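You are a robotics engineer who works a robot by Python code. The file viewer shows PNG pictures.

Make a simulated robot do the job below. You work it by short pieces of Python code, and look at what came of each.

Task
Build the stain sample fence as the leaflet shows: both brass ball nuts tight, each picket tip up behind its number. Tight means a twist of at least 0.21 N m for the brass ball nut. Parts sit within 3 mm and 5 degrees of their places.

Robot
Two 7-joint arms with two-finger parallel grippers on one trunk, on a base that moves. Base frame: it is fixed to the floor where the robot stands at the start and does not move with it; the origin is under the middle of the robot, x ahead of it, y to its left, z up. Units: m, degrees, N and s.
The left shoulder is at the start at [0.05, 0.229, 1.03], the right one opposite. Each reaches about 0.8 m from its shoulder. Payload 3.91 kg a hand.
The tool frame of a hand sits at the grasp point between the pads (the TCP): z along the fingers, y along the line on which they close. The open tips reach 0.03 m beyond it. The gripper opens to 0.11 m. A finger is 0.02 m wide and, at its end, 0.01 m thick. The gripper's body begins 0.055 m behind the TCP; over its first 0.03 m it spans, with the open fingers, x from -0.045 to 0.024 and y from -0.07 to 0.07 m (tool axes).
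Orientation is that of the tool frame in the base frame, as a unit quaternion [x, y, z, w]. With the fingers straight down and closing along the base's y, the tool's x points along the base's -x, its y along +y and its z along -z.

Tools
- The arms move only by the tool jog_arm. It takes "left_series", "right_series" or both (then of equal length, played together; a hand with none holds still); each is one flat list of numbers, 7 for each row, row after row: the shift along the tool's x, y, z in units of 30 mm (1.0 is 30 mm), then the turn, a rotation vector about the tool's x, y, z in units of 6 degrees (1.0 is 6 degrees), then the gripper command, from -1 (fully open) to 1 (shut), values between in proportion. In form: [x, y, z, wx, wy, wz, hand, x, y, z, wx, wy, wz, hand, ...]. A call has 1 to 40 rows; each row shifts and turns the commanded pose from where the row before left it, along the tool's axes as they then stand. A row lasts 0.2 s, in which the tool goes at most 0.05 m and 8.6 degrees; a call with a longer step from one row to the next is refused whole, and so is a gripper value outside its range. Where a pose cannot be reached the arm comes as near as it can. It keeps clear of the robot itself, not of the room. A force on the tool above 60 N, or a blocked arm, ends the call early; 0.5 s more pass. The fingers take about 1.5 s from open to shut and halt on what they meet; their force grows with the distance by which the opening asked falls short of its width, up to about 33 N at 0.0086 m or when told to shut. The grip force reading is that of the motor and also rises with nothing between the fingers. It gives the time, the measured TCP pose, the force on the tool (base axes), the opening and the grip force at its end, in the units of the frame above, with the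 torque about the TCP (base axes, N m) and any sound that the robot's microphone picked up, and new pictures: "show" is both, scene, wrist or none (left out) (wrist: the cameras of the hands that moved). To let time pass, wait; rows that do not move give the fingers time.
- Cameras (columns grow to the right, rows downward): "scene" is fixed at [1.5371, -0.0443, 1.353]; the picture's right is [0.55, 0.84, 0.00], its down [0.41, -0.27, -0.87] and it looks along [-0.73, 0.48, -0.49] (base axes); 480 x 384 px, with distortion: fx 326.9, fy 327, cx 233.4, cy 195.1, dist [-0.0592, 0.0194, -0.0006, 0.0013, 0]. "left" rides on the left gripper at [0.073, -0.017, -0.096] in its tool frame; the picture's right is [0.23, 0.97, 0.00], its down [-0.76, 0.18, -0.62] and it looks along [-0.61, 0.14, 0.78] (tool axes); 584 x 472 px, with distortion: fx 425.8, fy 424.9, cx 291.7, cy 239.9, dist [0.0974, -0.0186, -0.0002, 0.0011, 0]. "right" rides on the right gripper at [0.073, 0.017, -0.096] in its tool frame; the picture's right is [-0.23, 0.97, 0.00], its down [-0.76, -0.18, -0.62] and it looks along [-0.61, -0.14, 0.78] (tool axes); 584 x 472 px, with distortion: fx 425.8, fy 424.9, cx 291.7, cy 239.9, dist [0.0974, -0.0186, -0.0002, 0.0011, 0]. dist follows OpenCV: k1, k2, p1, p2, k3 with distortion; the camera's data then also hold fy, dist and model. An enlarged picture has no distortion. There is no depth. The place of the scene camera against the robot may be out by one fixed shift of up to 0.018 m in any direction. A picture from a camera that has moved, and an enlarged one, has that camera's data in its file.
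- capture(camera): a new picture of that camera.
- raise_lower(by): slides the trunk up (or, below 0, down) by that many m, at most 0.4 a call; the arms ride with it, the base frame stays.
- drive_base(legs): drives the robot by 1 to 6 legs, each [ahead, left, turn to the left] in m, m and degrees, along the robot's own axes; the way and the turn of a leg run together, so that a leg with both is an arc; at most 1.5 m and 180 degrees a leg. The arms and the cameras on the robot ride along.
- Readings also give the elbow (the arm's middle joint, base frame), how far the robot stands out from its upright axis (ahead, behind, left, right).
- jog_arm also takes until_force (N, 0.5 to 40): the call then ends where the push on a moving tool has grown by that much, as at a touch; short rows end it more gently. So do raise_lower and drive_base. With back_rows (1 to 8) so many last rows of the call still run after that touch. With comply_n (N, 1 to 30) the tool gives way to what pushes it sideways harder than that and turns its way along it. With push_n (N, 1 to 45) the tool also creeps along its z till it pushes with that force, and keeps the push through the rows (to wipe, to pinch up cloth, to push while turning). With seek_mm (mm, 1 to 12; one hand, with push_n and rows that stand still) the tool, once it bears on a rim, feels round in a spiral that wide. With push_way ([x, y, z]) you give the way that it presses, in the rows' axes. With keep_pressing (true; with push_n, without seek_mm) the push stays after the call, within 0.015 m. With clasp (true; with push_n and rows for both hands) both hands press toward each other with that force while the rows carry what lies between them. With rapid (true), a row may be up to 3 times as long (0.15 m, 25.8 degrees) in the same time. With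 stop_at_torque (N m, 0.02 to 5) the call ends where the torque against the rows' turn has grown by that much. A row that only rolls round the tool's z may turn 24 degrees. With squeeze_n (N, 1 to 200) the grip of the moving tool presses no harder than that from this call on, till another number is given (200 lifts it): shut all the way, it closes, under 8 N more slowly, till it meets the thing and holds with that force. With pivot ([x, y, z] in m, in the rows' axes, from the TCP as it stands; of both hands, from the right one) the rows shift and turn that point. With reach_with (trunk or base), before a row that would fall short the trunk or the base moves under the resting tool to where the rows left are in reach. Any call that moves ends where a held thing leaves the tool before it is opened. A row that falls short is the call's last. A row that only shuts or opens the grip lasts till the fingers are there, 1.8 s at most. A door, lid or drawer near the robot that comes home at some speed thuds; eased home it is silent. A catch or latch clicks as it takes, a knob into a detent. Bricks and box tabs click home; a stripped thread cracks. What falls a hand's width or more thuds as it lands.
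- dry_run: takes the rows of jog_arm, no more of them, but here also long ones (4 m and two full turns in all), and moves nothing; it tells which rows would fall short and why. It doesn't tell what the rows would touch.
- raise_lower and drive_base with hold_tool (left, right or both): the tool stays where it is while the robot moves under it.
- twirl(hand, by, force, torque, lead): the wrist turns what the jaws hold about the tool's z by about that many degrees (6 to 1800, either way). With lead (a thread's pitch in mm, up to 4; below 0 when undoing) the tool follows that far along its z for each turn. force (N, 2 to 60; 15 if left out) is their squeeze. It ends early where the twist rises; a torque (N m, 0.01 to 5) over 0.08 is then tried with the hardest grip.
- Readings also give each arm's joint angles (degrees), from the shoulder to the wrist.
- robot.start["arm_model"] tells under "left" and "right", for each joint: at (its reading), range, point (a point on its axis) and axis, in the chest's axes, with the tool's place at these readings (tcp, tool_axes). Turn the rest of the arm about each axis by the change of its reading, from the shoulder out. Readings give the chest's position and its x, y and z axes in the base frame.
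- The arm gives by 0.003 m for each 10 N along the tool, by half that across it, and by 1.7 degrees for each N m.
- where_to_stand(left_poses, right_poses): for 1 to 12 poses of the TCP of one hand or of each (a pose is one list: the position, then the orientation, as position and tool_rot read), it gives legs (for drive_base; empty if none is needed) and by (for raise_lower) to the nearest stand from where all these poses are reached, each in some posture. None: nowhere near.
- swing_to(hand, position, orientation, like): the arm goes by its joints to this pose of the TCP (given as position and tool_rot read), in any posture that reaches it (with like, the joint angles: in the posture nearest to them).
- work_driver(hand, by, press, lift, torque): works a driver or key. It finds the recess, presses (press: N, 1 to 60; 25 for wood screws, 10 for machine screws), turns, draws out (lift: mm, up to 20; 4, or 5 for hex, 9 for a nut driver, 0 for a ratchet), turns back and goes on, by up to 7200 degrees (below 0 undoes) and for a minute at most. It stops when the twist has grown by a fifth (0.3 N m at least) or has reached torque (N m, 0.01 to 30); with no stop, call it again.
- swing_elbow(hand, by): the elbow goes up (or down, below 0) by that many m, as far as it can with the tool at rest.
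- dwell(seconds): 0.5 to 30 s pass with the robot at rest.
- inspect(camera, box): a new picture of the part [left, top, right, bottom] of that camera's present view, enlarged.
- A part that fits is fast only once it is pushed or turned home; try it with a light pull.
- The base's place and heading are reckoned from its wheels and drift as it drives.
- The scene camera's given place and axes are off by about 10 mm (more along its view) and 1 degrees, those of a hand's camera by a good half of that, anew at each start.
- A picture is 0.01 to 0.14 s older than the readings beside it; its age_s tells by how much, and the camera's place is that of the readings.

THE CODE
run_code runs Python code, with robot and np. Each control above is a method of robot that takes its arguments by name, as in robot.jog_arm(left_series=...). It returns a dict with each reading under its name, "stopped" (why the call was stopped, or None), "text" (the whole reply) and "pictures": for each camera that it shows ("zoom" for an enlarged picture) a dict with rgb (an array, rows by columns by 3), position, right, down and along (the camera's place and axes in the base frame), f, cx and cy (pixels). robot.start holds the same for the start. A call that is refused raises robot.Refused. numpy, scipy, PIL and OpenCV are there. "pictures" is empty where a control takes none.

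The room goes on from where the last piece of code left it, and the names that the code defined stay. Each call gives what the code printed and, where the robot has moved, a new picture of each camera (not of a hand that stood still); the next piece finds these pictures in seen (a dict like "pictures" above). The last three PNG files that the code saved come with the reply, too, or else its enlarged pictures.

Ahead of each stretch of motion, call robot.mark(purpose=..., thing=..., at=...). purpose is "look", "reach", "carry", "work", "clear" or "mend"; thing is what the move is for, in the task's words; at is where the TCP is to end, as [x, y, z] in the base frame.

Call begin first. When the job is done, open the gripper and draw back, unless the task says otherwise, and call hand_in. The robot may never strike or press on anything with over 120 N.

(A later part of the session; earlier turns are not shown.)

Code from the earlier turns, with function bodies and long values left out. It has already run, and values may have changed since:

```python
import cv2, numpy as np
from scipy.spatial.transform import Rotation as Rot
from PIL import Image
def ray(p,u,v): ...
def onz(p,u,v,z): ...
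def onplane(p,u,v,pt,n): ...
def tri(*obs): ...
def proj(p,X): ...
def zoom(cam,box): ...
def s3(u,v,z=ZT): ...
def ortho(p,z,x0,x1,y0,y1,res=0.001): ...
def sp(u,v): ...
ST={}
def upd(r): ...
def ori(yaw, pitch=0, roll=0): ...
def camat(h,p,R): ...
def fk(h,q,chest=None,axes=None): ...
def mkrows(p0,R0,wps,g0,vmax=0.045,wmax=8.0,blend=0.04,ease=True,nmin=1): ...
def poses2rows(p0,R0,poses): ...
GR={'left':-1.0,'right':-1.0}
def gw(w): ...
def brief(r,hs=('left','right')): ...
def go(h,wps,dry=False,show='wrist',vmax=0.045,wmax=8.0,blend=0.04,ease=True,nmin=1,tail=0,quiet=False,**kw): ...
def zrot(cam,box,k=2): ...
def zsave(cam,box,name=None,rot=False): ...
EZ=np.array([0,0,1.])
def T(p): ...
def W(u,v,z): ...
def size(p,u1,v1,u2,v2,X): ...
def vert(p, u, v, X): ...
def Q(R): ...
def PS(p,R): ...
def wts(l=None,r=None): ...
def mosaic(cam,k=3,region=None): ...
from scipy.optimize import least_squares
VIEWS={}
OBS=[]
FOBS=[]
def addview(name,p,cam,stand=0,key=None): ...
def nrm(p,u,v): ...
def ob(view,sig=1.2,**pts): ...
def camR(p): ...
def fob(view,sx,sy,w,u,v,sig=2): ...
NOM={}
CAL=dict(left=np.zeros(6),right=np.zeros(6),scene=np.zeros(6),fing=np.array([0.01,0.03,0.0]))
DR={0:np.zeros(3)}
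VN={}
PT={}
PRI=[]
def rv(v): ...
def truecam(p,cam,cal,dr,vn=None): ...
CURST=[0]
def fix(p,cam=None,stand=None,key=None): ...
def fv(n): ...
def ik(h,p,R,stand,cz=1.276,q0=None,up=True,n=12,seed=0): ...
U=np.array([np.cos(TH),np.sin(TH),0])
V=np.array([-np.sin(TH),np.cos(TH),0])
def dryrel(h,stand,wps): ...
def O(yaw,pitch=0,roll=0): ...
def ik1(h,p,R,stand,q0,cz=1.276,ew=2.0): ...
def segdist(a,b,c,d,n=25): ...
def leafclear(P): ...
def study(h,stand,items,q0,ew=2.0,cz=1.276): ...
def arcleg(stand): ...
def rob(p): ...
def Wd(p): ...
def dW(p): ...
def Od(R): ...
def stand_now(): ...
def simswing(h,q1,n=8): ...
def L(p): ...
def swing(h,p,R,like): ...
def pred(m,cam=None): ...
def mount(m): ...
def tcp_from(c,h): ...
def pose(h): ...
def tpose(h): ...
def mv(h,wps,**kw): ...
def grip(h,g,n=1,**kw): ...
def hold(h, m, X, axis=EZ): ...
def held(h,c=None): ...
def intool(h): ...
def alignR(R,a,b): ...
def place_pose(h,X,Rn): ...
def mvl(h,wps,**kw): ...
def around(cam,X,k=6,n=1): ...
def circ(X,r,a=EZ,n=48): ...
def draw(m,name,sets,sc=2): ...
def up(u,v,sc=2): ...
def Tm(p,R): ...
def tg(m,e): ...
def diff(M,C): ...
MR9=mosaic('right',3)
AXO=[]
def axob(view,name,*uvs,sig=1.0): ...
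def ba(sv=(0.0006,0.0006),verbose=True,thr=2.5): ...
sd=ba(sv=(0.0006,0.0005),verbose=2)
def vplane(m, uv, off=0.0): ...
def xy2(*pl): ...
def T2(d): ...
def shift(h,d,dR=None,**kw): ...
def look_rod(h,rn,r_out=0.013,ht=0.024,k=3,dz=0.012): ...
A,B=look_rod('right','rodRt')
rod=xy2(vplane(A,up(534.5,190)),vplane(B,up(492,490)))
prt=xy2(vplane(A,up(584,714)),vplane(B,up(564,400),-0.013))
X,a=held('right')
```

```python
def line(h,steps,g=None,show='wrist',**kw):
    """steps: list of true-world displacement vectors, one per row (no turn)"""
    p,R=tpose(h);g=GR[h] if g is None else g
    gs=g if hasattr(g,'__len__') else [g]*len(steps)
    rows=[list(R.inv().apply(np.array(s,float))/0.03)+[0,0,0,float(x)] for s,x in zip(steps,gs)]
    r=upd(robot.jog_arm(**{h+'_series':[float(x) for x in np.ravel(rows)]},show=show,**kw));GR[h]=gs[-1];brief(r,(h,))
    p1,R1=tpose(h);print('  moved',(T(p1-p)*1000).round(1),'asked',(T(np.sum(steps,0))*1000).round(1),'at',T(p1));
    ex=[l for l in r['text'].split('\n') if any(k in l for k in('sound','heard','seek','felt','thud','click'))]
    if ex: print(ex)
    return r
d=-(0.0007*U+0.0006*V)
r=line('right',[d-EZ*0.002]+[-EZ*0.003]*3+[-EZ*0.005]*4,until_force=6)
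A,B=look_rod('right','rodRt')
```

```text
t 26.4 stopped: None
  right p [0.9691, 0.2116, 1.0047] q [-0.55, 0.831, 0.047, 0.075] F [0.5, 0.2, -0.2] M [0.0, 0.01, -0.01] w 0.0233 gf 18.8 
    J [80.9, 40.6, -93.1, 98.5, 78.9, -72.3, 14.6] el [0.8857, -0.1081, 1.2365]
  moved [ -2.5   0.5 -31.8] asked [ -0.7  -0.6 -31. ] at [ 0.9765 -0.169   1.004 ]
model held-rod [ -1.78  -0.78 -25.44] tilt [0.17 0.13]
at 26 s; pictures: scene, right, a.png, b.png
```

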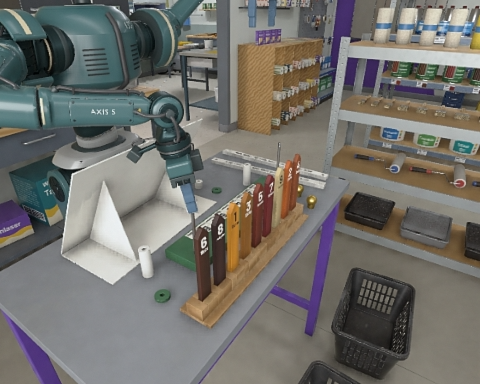

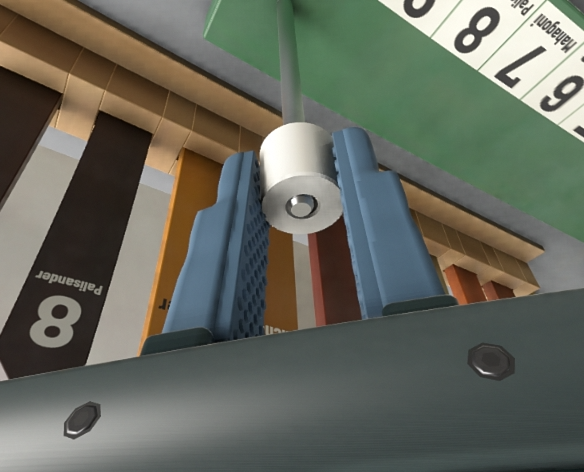

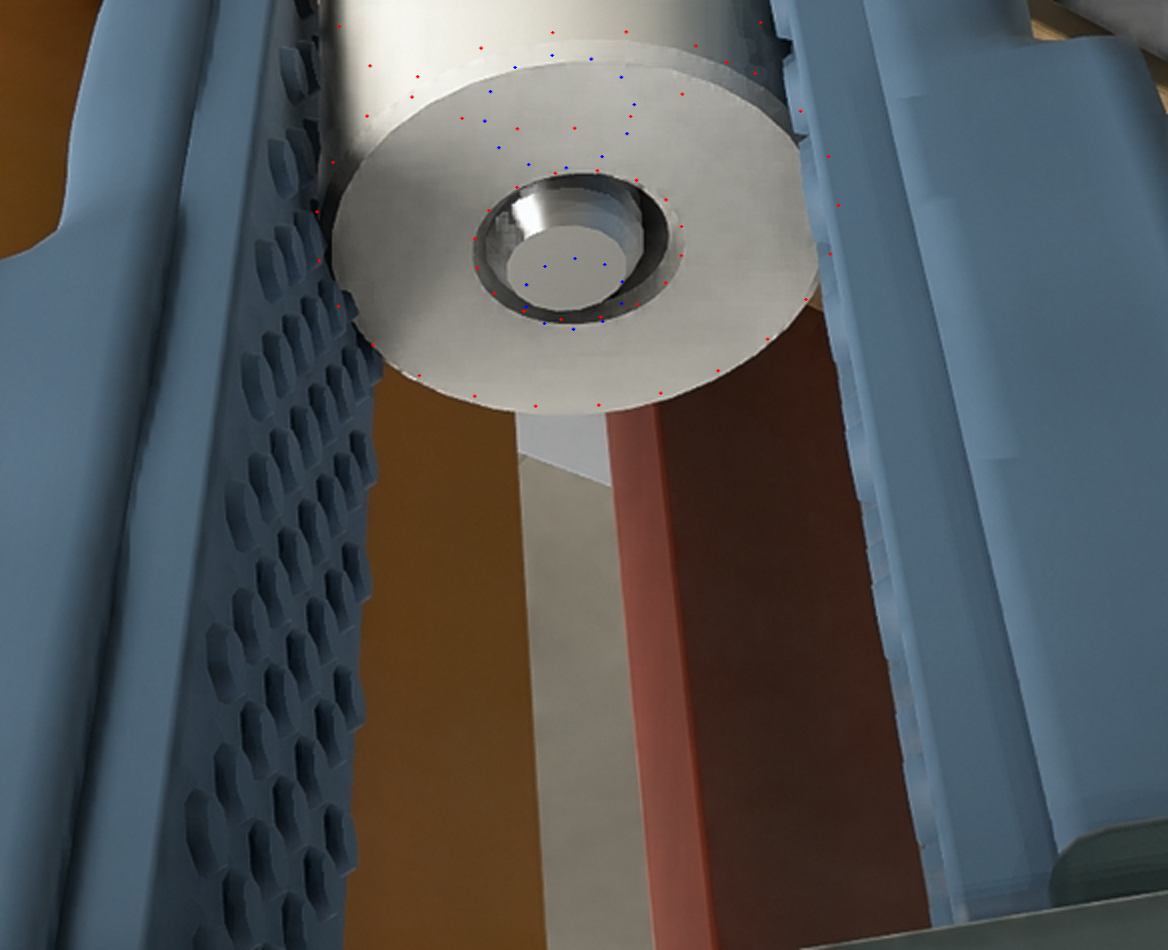

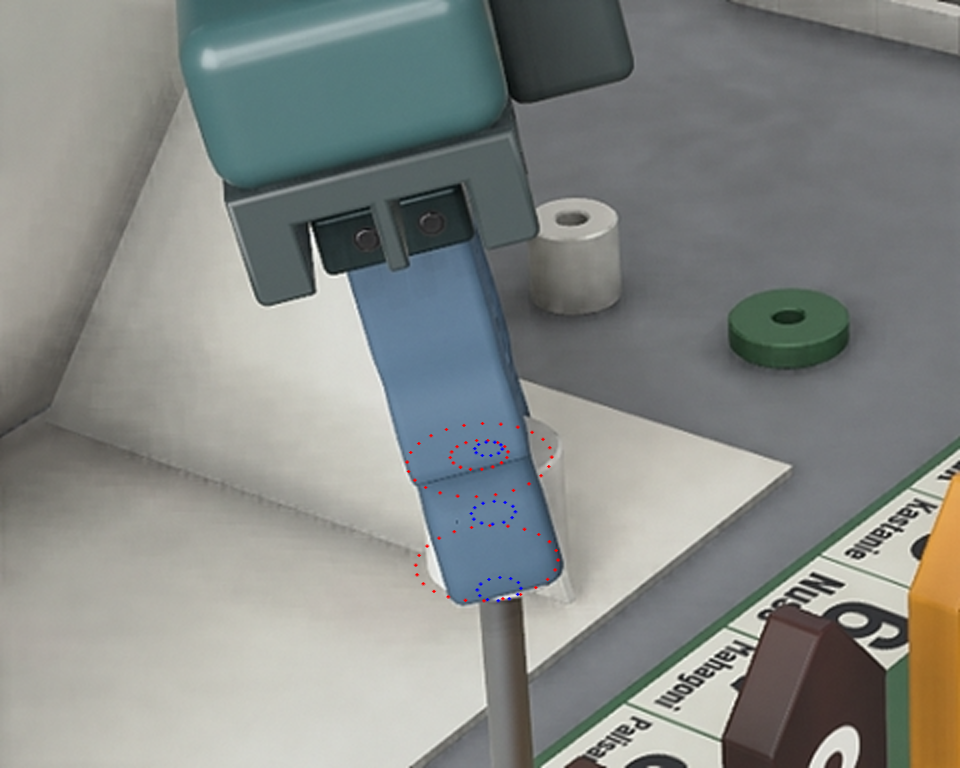

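```python
r=line('right',[-EZ*0.0058]*10,until_force=6)
P,_=fk('right',ST['right_joint angles']);print(leafclear(dW(P.T.copy().T[0])*0+np.array([dW(x) for x in P])))
```

```text
t 29.1 stopped: None
  right p [0.9689, 0.2115, 0.9466] q [-0.549, 0.831, 0.046, 0.077] F [2.6, -1.9, 1.4] M [-0.06, -0.04, -0.04] w 0.0233 gf 19.7 
    J [76.0, 38.8, -96.6, 94.6, 74.6, -65.9, 14.3] el [0.8845, -0.1002, 1.2116]
  moved [  0.2  -0.4 -57.2] asked [  0.   0. -58.] at [ 0.9768 -0.1694  0.9467]
(np.float64(0.09452463179605164), np.float64(0.13259876785490152))
at 29 s; pictures: scene, right
```

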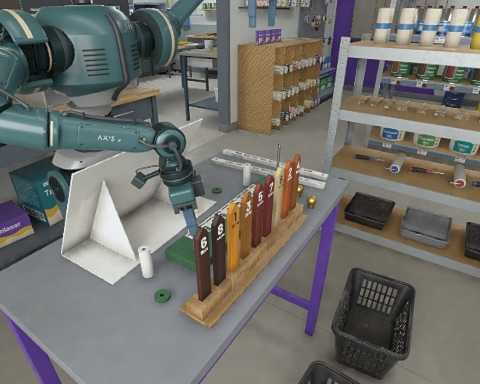

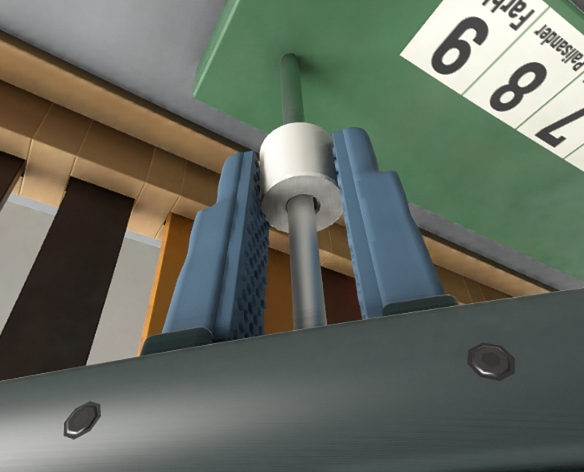

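```python
r=grip('right',gw(0.045));print([l for l in r['text'].split('\n') if 'sound' in l or 'hear' in l or 'thud' in l])
for p,y,pi in[((0.86,-0.25,1.17),50,20),((0.85,-0.25,1.18),55,25),((0.85,-0.26,1.18),60,25),((0.87,-0.27,1.18),62,25)]:
    c=fix(camat('right',Wd(W(*p)),Od(O(y,pi))),'right');print(p,y,pi,T(c['position']).round(3),proj(c,[PT['rodRt'],PT['rodLt'],PT['rodRt']-EZ*.1,PT['rodLt']-EZ*.1]).round().tolist())
```

```text
t 29.9 stopped: None
  right p [0.9675, 0.2129, 0.9469] q [-0.549, 0.831, 0.047, 0.076] F [-0.7, 0.3, 0.3] M [0.02, -0.01, -0.02] w 0.0453 gf 0.1 
    J [76.0, 38.7, -96.6, 94.8, 74.5, -65.9, 14.5] el [0.8845, -0.1002, 1.2116]
[]
(0.86, -0.25, 1.17) 50 20 [ 0.787 -0.314  1.235] [[265.0, 144.0], [533.0, 266.0], [259.0, 61.0], [505.0, 204.0]]
(0.85, -0.25, 1.18) 55 25 [ 0.779 -0.324  1.237] [[233.0, 116.0], [478.0, 241.0], [227.0, 27.0], [458.0, 182.0]]
(0.85, -0.26, 1.18) 60 25 [ 0.786 -0.34   1.237] [[225.0, 120.0], [447.0, 253.0], [220.0, 32.0], [430.0, 195.0]]
(0.87, -0.27, 1.18) 62 25 [ 0.809 -0.352  1.237] [[245.0, 113.0], [450.0, 253.0], [238.0, 24.0], [433.0, 196.0]]
at 30 s; pictures: scene, right
```

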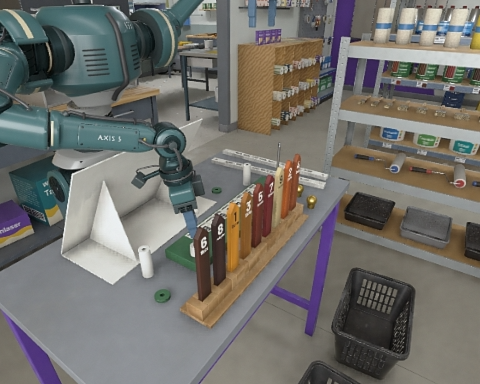

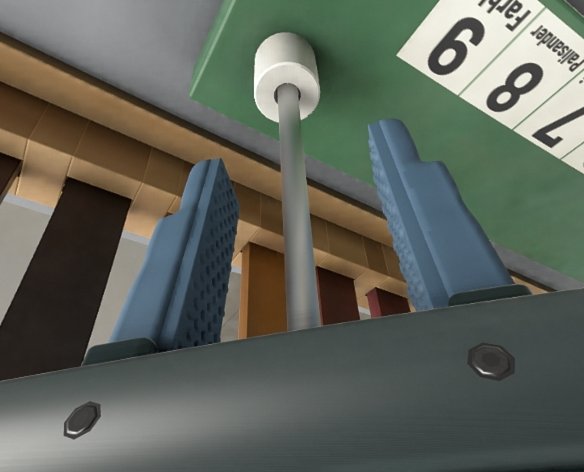

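```python
robot.mark(purpose='clear',thing='short spacer',at=L(Wd(W(0.87,-0.27,1.18))))
p,R=tpose('right')
r=mvl('right',[(p+EZ*0.10,R,gw(0.05)),(p+EZ*0.14,R,gw(0.06)),(W(0.87,-0.27,1.18),O(62,25),-1.0)],blend=0.03)
print(stand_now())
X=PT['short2']-EZ*0.012;R=O(-90,20);zt=R.apply([0,0,1]);G=X-zt*0.0235;H=G-zt*0.10+V*0.0;print(T(G),T(H))
e,qL,P=ik1('left',H,R,stand_now(),np.array([96,40,-110,110,90,-50,0.]),ew=0.3);print(e,qL)
simswing('left',qL,10)
c=fix(camat('left',Wd(H),Od(R)),'left');print({n:proj(c,PT[n])[0].round().tolist() for n in('short2','washL','lbl','lfoot')})
MR10=mosaic('right',3);Image.fromarray(MR10['rgb']).save('a.png');pred(MR10)
```

```text
t 32.1 stopped: None
  right p [0.9092, 0.078, 1.1789] q [-0.656, 0.723, 0.145, 0.16] F [-0.6, -0.2, 0.7] M [0.01, 0.01, 0.02] w 0.1095 gf 0.0 
    J [91.4, 77.1, -76.1, 124.3, 105.0, -78.1, -14.0] el [0.7829, -0.2717, 1.2827]
  err [ 0.9394 -0.1518 -2.1095] [ 0.0786 -0.028   0.2996]
(np.float64(0.4842465871806525), np.float64(-0.0212342365977845), 0.0)
[0.746  0.1462 0.856 ] [0.746  0.1804 0.95  ]
0.00021938886392182554 [  91.3054   70.7937 -129.5267  137.0565   68.3075  -45.7782  -21.7273]
0.0 tcp [0.845 0.361 1.342] wr [0.845 0.361 1.532] el [0.572 0.459 1.454] [0.52  0.415]
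0.1 tcp [0.838 0.408 1.295] wr [0.832 0.409 1.485] el [0.545 0.478 1.429] [0.511 0.415]
0.2 tcp [0.83  0.437 1.239] wr [0.822 0.441 1.429] el [0.527 0.493 1.399] [0.491 0.407]
0.3 tcp [0.824 0.444 1.178] wr [0.815 0.454 1.368] el [0.518 0.505 1.365] [0.461 0.387]
0.4 tcp [0.823 0.429 1.119] wr [0.812 0.448 1.308] el [0.519 0.513 1.332] [0.421 0.357]
0.5 tcp [0.823 0.396 1.067] wr [0.811 0.423 1.255] el [0.529 0.517 1.302] [0.374 0.317]
0.6 tcp [0.822 0.35  1.025] wr [0.809 0.387 1.211] el [0.547 0.518 1.278] [0.322 0.271]
0.7 tcp [0.815 0.297 0.994] wr [0.802 0.344 1.177] el [0.571 0.516 1.261] [0.27  0.223]
0.8 tcp [0.801 0.247 0.972] wr [0.79  0.302 1.154] el [0.598 0.511 1.253] [0.224 0.176]
0.9 tcp [0.777 0.206 0.958] wr [0.771 0.267 1.138] el [0.626 0.504 1.254] [0.191 0.137]
1.0 tcp [0.747 0.179 0.95 ] wr [0.747 0.244 1.128] el [0.653 0.495 1.266] [0.175 0.113]
{'short2': [279.0, 106.0], 'washL': [414.0, 96.0], 'lbl': [134.0, 119.0], 'lfoot': [434.0, 179.0]}
{'short2': (1719, 119), 'washL': (1531, 206), 'longL': (1512, 491), 'rAf': (1190, 644), 'rodLb': (1275, 519), 'rodLt': (1346, 760), 'nut1': (1043, 595), 'nut2': (1172, 579), 'lfoot': (1377, 178), 'ltl': (1750, 703), 'labnl': (1370, 427), 'labfl': (1291, 466), 'basenl': (1426, 474), 'rBf': (1255, 667), 'p4': (1038, 830), 'p2': (976, 805), 'p9': (907, 776), 'p7': (827, 742), 'p5': (736, 703), 'p3': (626, 659), 'p1': (496, 604), 'p8': (341, 537), 'p6': (148, 454), 'rodRt': (747, 342), 'd98': (935, 89), 'd87': (997, 155), 'd76': (1053, 214), 'd65': (1103, 267), 'd54': (1148, 315), 'd43': (1189, 359), 'd32': (1226, 398), 'd21': (1260, 433), 'rkp': (1076, 480), 'rkf': (1055, 545)}
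at 32 s; pictures: scene, right, a.png
```

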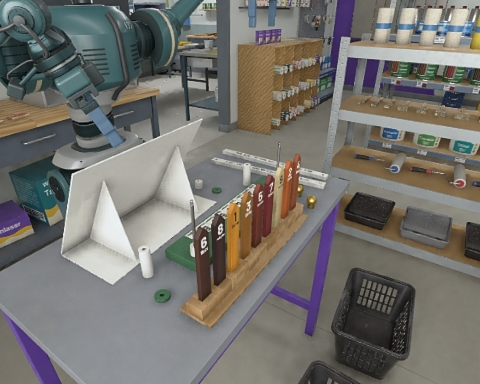

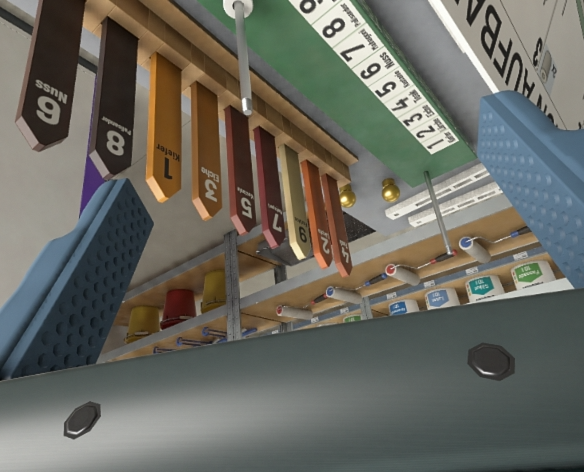

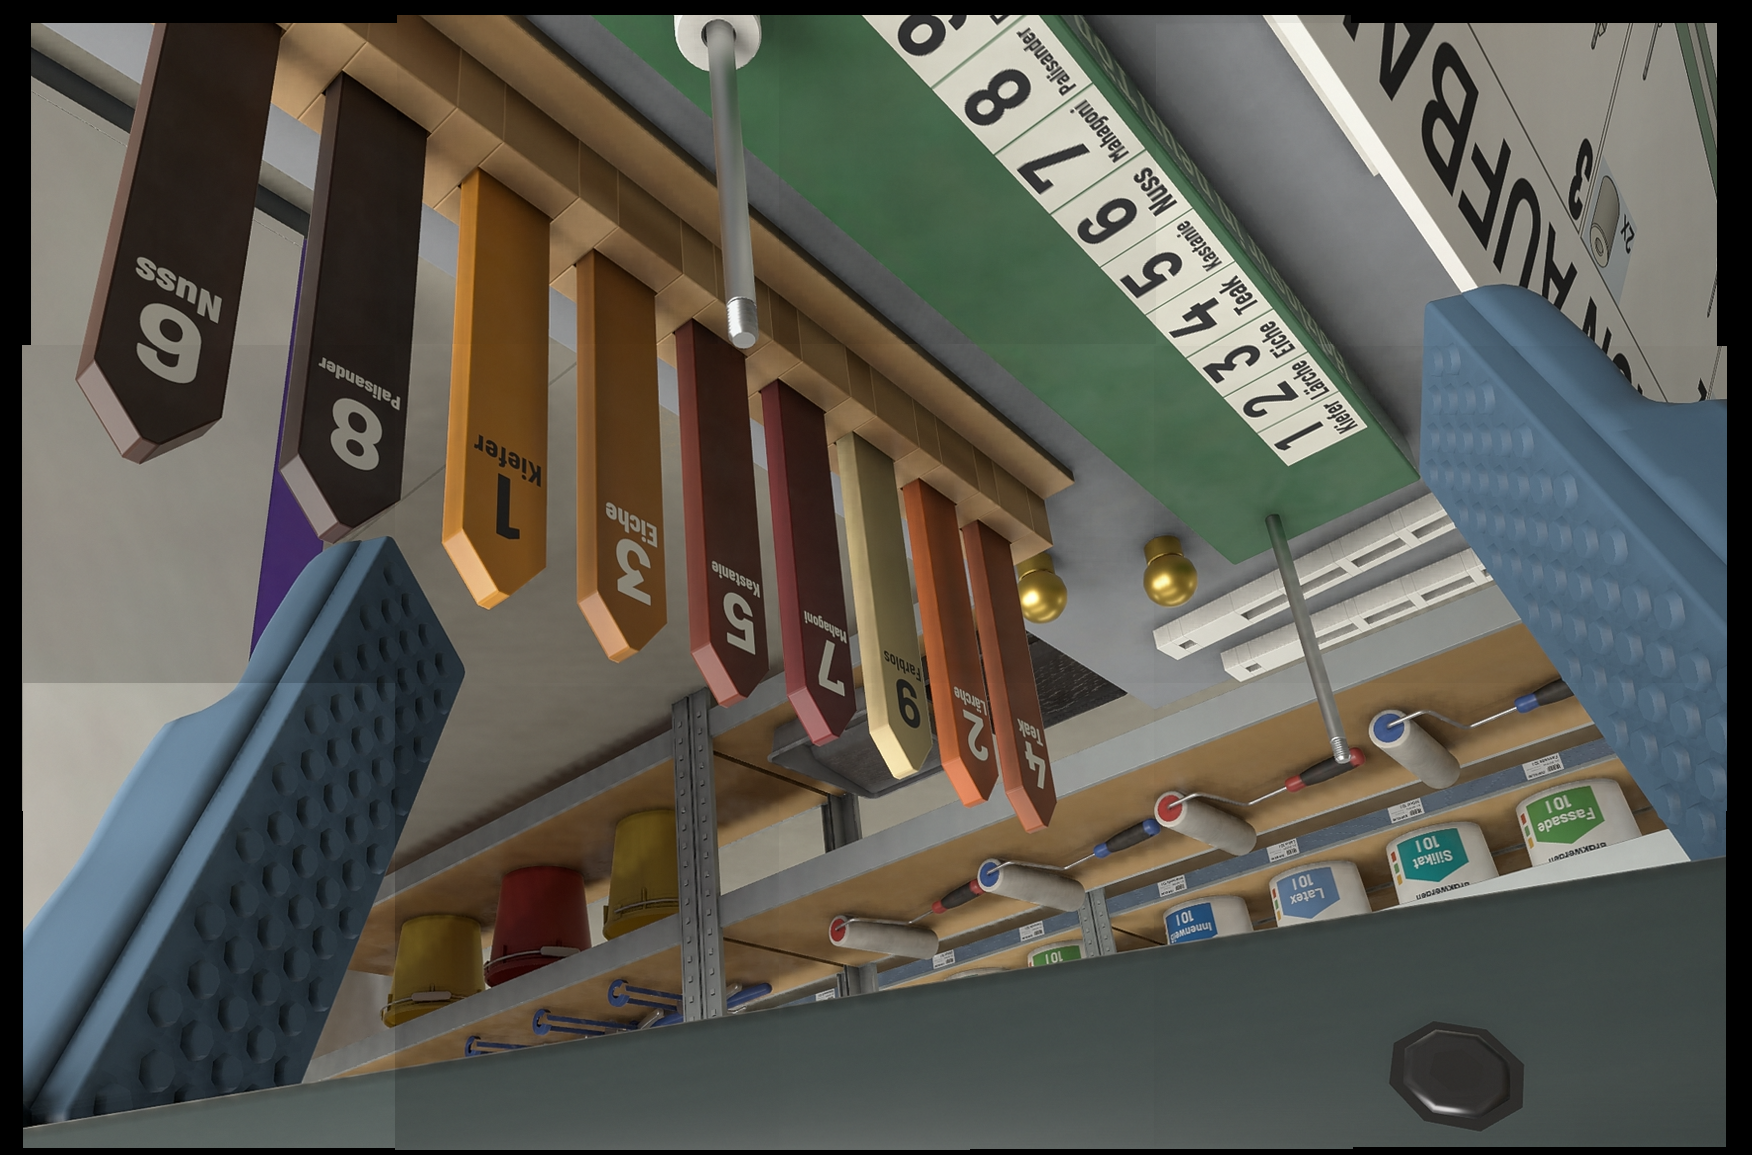

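```python
addview('MR10',MR10,'right',2,'r10')
ob('MR10',rodRt=(743,339),rodLt=(1342,760),nut1=(1040,595),nut2=(1170,579),rAf=(1185,644),labfl=(1288,466),labnl=(1367,427),d98=(933,87),d87=(995,153),d76=(1051,213),d65=(1101,266),d54=(1146,314),d43=(1186,358),d32=(1223,398),d21=(1257,433),rkp=(1074,480))
ob('MR10',sig=1.5,p6=(139,451),p8=(335,534),p1=(491,602),p3=(622,657),p5=(732,701),p7=(824,740),p9=(903,774),p2=(972,802),p4=(1035,828),rodLb=(1273,519))
sd=ba(sv=(0.0008,0.0006))
X=PT['short2']-EZ*0.012;R=O(-90,20);zt=R.apply([0,0,1]);G=X-zt*0.0235;H=G-zt*0.085
e,qL,P=ik1('left',H,R,stand_now(),qL,ew=0.6);print(e,qL)
robot.mark(purpose='reach',thing='short spacer',at=L(Wd(G)))
r=swing('left',H,R,qL)
ML6=mosaic('left',3,(60,0,540,300));Image.fromarray(ML6['rgb']).save('a.png');pred(ML6)
```

```text
rms 0.55 cost 68.4 ax [ 0.1  0.1 -0.1]
left [ 2.4 -2.  -1.3] [ 0.51  0.88 -0.57] | right [-2.8  2.3  4.4] [-0.54  0.02  0.53] | scene [-6.5 -4.8 11.7] [-0.5   0.78  0.56] | fing [0.0095 0.0296 0.0009] drift {0: [0.0, 0.0, 0.0], 1: [-0.9, 2.8, 1.1], 2: [-0.6, 4.3, 4.7]}
VN {}
0.0001132096283911075 [  98.3909   64.1935 -141.379   135.4425   64.2033  -38.4919  -15.2027]
t 37.3 stopped: None
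  left p [0.6239, 0.4433, 0.9346] q [0.55, 0.817, -0.095, 0.143] F [0.2, 0.2, -0.5] M [-0.02, 0.04, -0.01] w 0.11 gf 0.1 
    J [96.2, 65.3, -138.3, 136.1, 64.0, -40.6, -15.4] el [0.4433, 0.7067, 1.2744]
{'short2': (651, 371), 'washL': (1071, 341), 'lfoot': (1130, 585), 'lbl': (203, 406), 'd65': (1360, 895)}
at 37 s; pictures: scene, left, a.png
```

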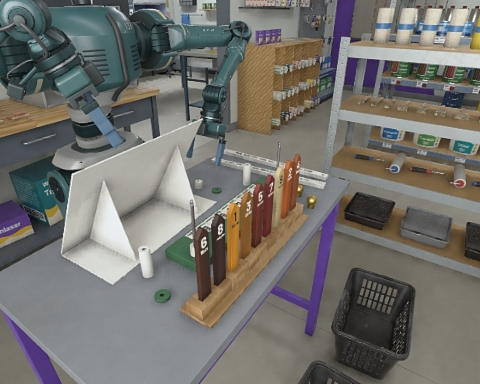

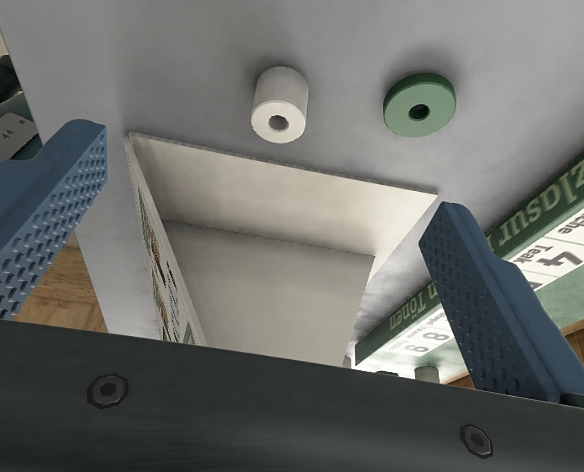

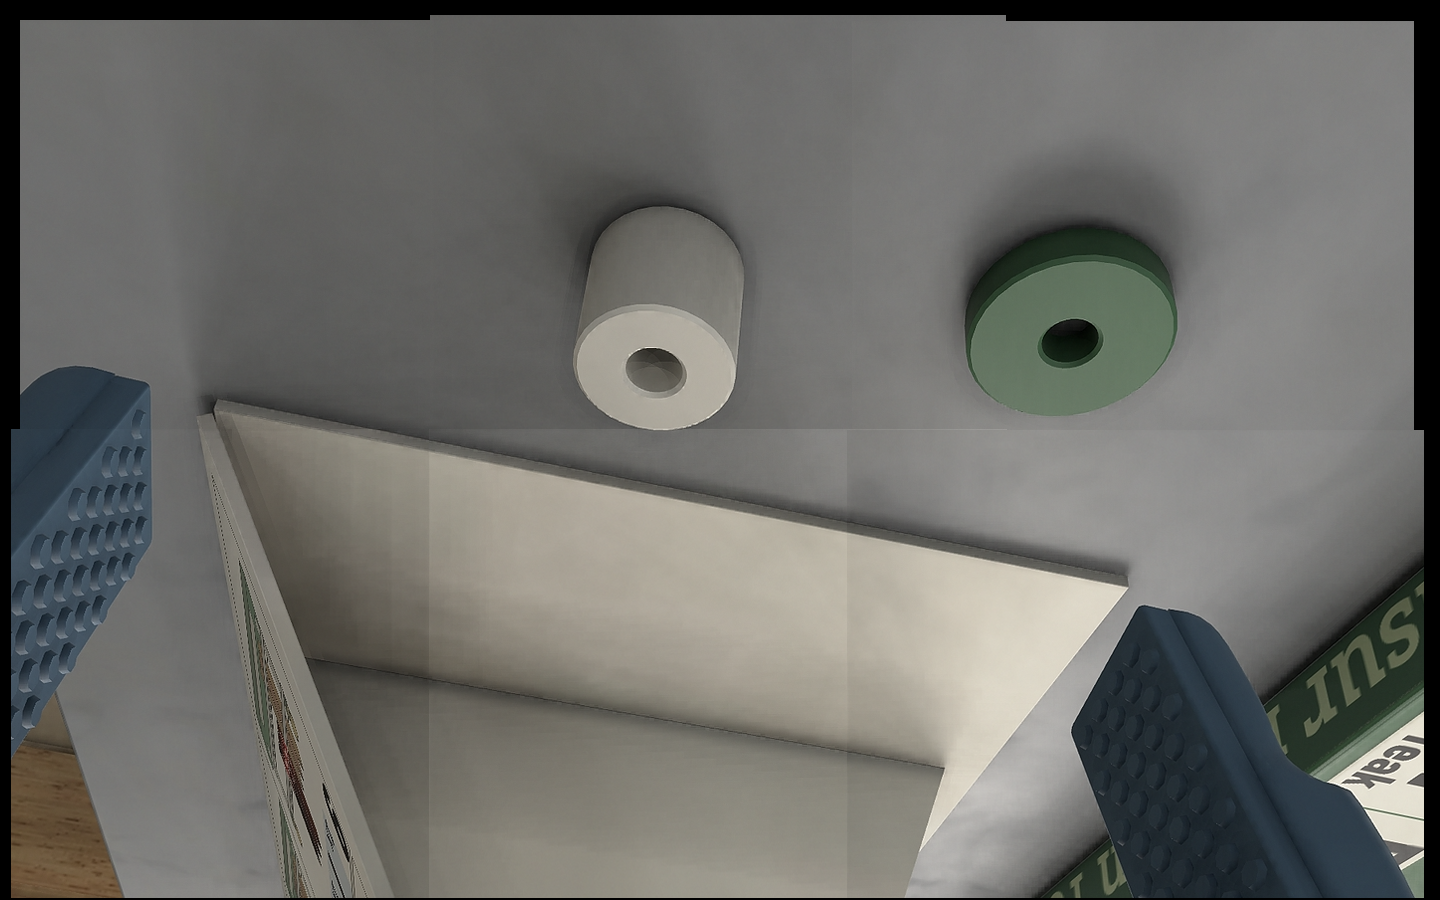

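```python
def findkey(p,cam):
    for w in VIEWS.values():
        if w['cam']==cam and cam!='scene' and np.allclose(w['p']['position'],p['position'],atol=2e-5) and np.allclose(w['p']['along'],p['along'],atol=2e-5): return w['key']
def fix(p,cam=None,stand=None,key=None):
    cam=cam or p['cam'];stand=CURST[0] if stand is None else stand
    o,R=truecam(p,cam,CAL[cam],DR.get(stand,np.zeros(3)),VN.get(key or findkey(p,cam)))
    q=dict(p);q.update(position=o,right=R[:,0],down=R[:,1],along=R[:,2]);return q
def tcp_from(c,h):
    R=camR(c);o=np.array(c['position'],float);vn=VN.get(findkey(c,h))
    if vn is not None: o=o+vn[:3];R=rv(vn[3:])@R
    R=R@NOM[h][1].T;return o-R@NOM[h][0],Rot.from_matrix(R)
addview('ML6',ML6,'left',2,'l6');ob('ML6',short2=(656,373),washL=(1070,343),lfoot=(1128,586))
sd=ba(sv=(0.0008,0.0006));print(VN['l6']*1000)
X=PT['short2']-EZ*0.012;G=X-zt*0.0235;print(T(G))
r=mvl('left',[(G-zt*0.035,R,gw(0.052)),(G,R)],vmax=0.022)
ML7=mosaic('left',3,(100,40,500,340));Image.fromarray(ML7['rgb']).save('a.png');pred(ML7)
```

```text
rms 0.55 cost 69.9 ax [ 0.1  0.1 -0.1]
left [ 2.4 -1.8 -1.7] [ 0.53  0.88 -0.56] | right [-2.8  2.5  4.1] [-0.53  0.03  0.53] | scene [-7.3 -5.4 12.4] [-0.51  0.81  0.55] | fing [0.0095 0.0293 0.001 ] drift {0: [0.0, 0.0, 0.0], 1: [-1.1, 2.8, 1.1], 2: [-1.1, 4.4, 4.5]}
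VN {}
[-0.3981  0.2113  0.3733  0.0111 -0.0333  0.0066]
[0.7459 0.1465 0.8553]
t 38.9 stopped: None
  left p [0.6342, 0.4152, 0.8572] q [0.549, 0.817, -0.098, 0.145] F [-0.4, -0.1, 0.6] M [0.02, 0.03, -0.04] w 0.0516 gf 0.1 
    J [69.2, 56.6, -122.9, 124.6, 50.2, -39.2, -8.4] el [0.4797, 0.6902, 1.2028]
  err [ 1.4983 -0.6831  1.5932] [-0.2423 -0.0379 -0.02  ]
{'short2': (518, 550), 'washL': (1129, 489), 'lfoot': (1155, 735)}
at 39 s; pictures: scene, left, a.png
```

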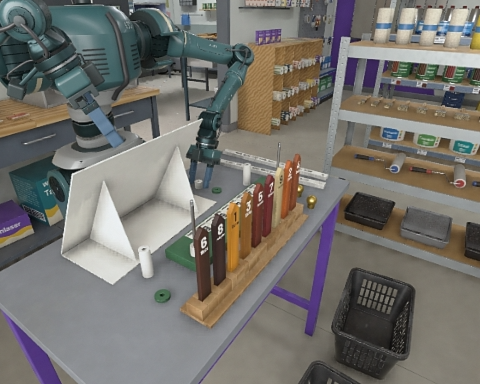

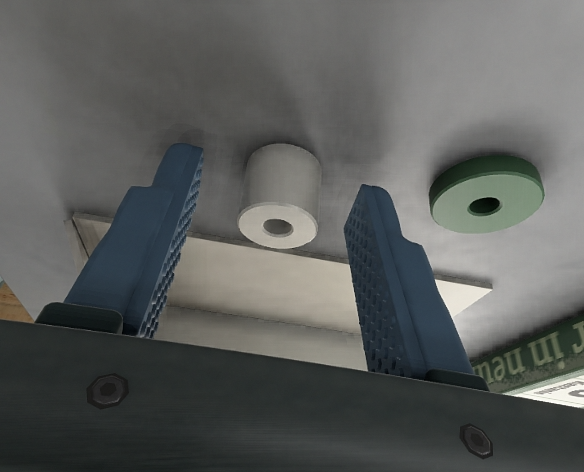

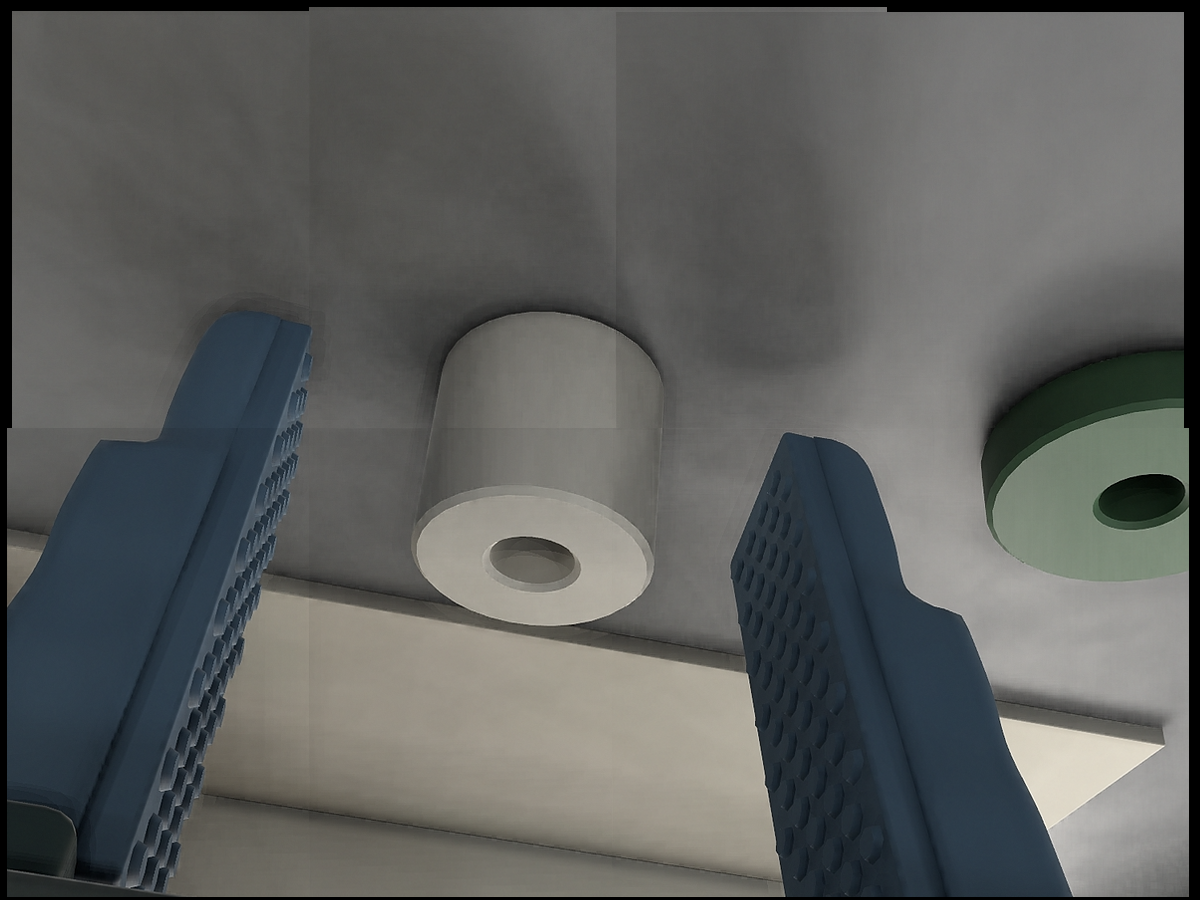

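```python
addview('ML7',ML7,'left',2,'l7');ob('ML7',sig=1.5,short2=(532,564),washL=(1141,502),lfoot=(1165,745))
fob('ML7',1,-1,.0516,311,325);fob('ML7',1,1,.0516,785,432);fob('ML7',-1,1,.0516,731,566)
sd=ba(sv=(0.0009,0.0006));print(VN['l7']*1000, T(tpose('left')[0]-G)*1000)
r=grip('left',1.0,squeeze_n=20)
ML8=mosaic('left',4,(180,110,380,290));Image.fromarray(ML8['rgb']).save('a.png');print(ML8['position'],ML7['position'])
```

```text
rms 0.54 cost 71.8 ax [ 0.1  0.1 -0.1]
left [ 2.5 -2.  -1.5] [ 0.52  0.84 -0.58] | right [-2.8  2.4  4.3] [-0.54  0.02  0.53] | scene [-7.8 -5.6 13.1] [-0.52  0.82  0.54] | fing [0.0095 0.0296 0.001 ] drift {0: [0.0, 0.0, 0.0], 1: [-1.2, 2.6, 1.0], 2: [-1.7, 4.2, 4.4]}
VN {}
[-1.2632 -0.2685 -0.771   0.0194  0.0962 -0.0647] [-0.7228 -0.9154  0.8153]
t 40.7 stopped: None
  left p [0.6344, 0.4152, 0.8571] q [0.549, 0.817, -0.098, 0.145] F [-0.1, -0.2, -0.3] M [0.01, 0.0, 0.0] w 0.0252 gf 18.9 
    J [69.2, 56.6, -122.9, 124.5, 50.2, -39.2, -8.4] el [0.4797, 0.6902, 1.2028]
[0.5829 0.5032 0.9218] [0.5828 0.5032 0.9219]
at 41 s; pictures: scene, left, a.png
```

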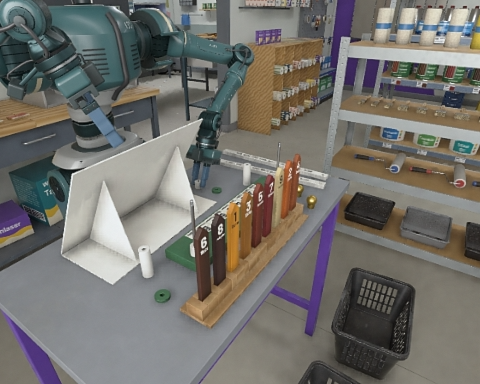

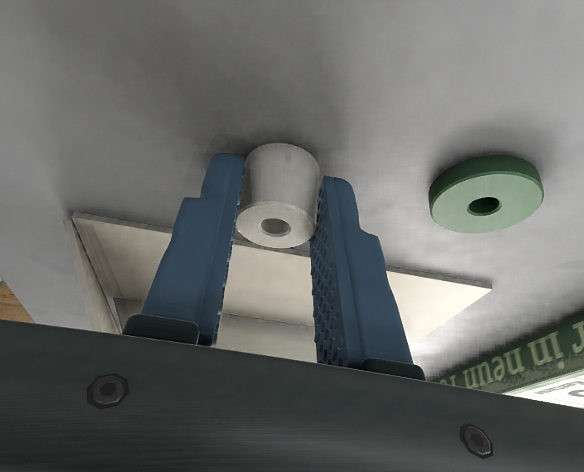

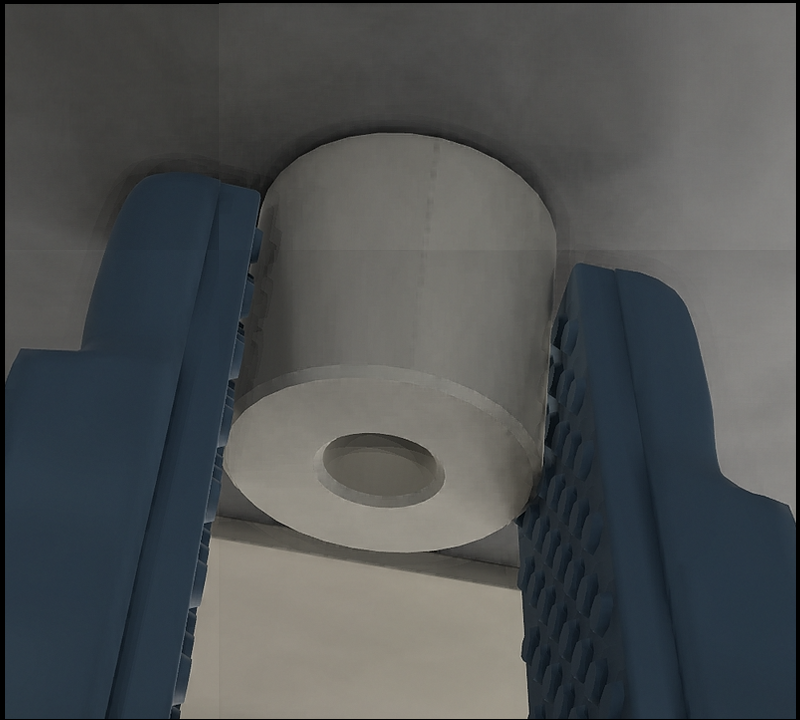

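```python
def findkey(p,cam):
    for w in list(VIEWS.values())[::-1]:
        if w['cam']==cam and cam!='scene' and np.allclose(w['p']['position'],p['position'],atol=2.5e-4) and np.allclose(w['p']['along'],p['along'],atol=6e-4): return w['key']
X=onz(fix(ML8),380,470,PT['short2'][2]);hold('left',ML8,X);print(intool('left'))
p0,R0=tpose('left');p,R=place_pose('left',PT['rodLt']+EZ*(0.024+0.007),O(-10,20))
wp=[(p0-zt*0.07,R0),(W(0.84,0.235,1.05),O(-55,20)),(p+EZ*0.035-U*0.02,O(-14,20)),(p,R)]
mv('left',wp,dry=True)
robot.mark(purpose='carry',thing='short spacer',at=L(Wd(p-EZ*0.09)))
r=mvl('left',wp,blend=0.025)
A,B=look_rod('left','rodLt')
```

```text
(array([-0.003 , -0.0001,  0.0125]), array([-0.346 , -0.0009, -0.9382]))
14 rows; every row is in reach
t 44.0 stopped: None
  left p [0.8052, 0.603, 1.0365] q [-0.105, 0.979, 0.02, 0.175] F [0.1, -0.1, -0.4] M [-0.02, 0.02, 0.02] w 0.0252 gf 19.4 
    J [96.7, 61.2, -109.4, 110.1, 73.9, -60.9, 44.1] el [0.4714, 0.7015, 1.2884]
  err [ 1.2575 -1.4196  0.4245] [ 0.14   -0.0485  0.1808]
model held-rod [ 0.69 -1.7   7.43] tilt [-0.1  -0.11]
at 44 s; pictures: scene, left, a.png, b.png
```

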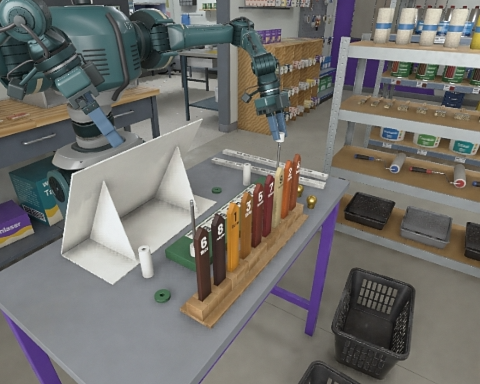

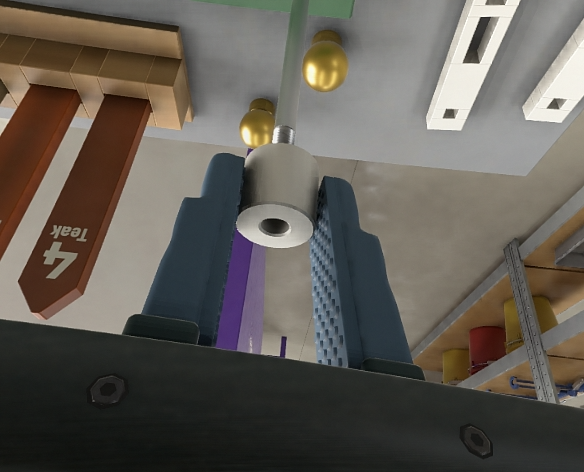

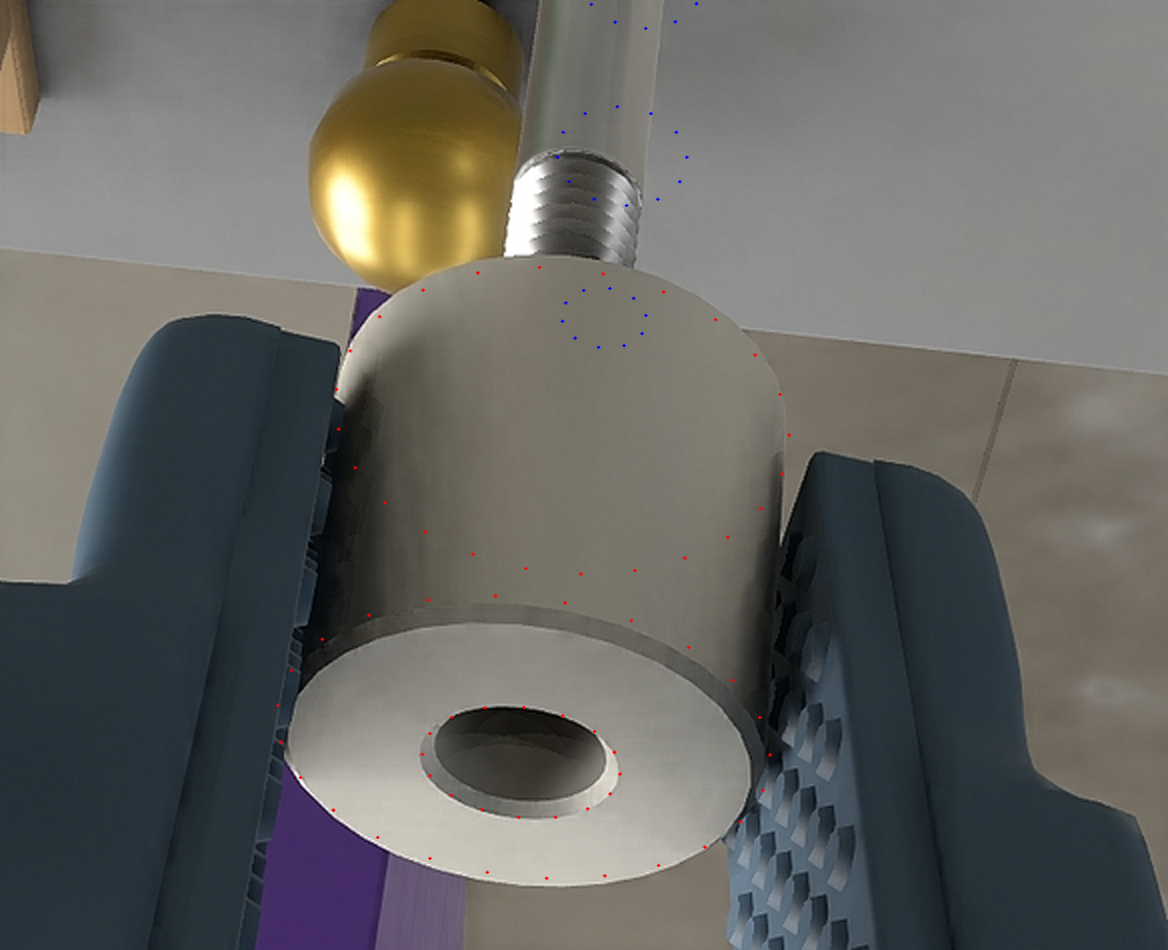

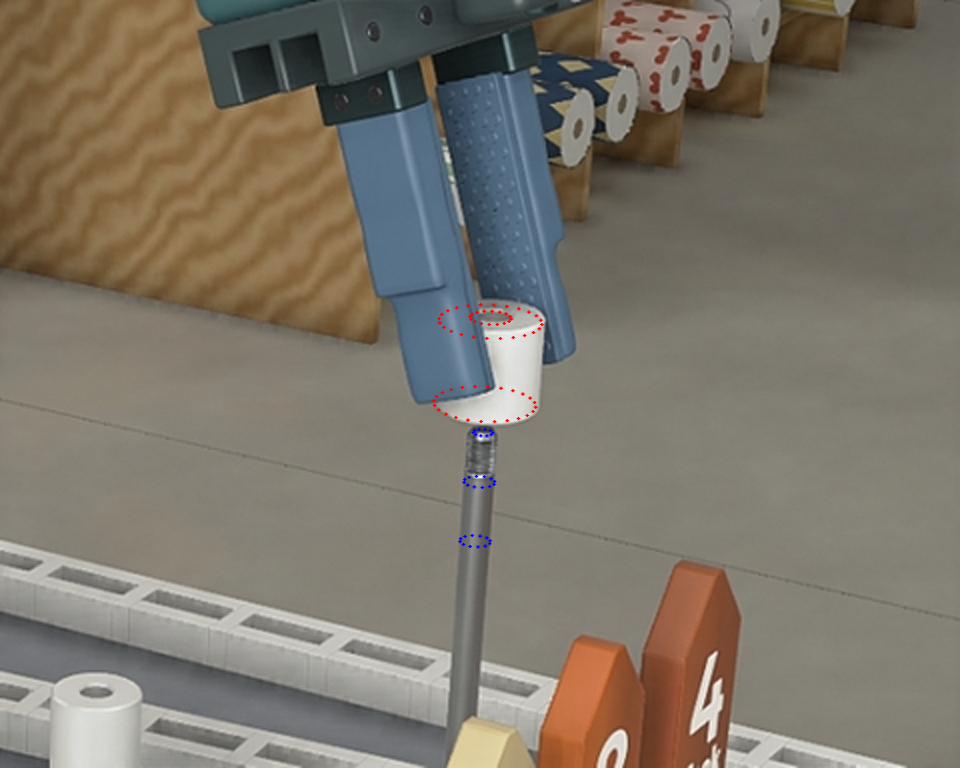

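```python
rod=xy2(vplane(A,up(581,165)),vplane(B,up(481.5,450)));prt=xy2(vplane(A,up(520,761)),vplane(B,up(539,400),-0.013))
print('two-view offset',T2(prt-rod)*1000)
print(T2(xy2(vplane(A,up(562,420)),vplane(B,up(492,315)))-rod)*1000)
ML9=mosaic('left',3,(0,0,584,330));Image.fromarray(ML9['rgb']).save('a.png');pred(ML9)
```

```text
two-view offset [0.4304 0.6304]
[-0.115   0.7137]
{'rAf': (1350, 348), 'rodLt': (866, 460), 'nut1': (785, 389), 'nut2': (982, 206), 'rBf': (1645, 326), 'p4': (146, 945), 'rkp': (555, 108), 'rkf': (512, 266)}
at 44 s; pictures: a.png
```

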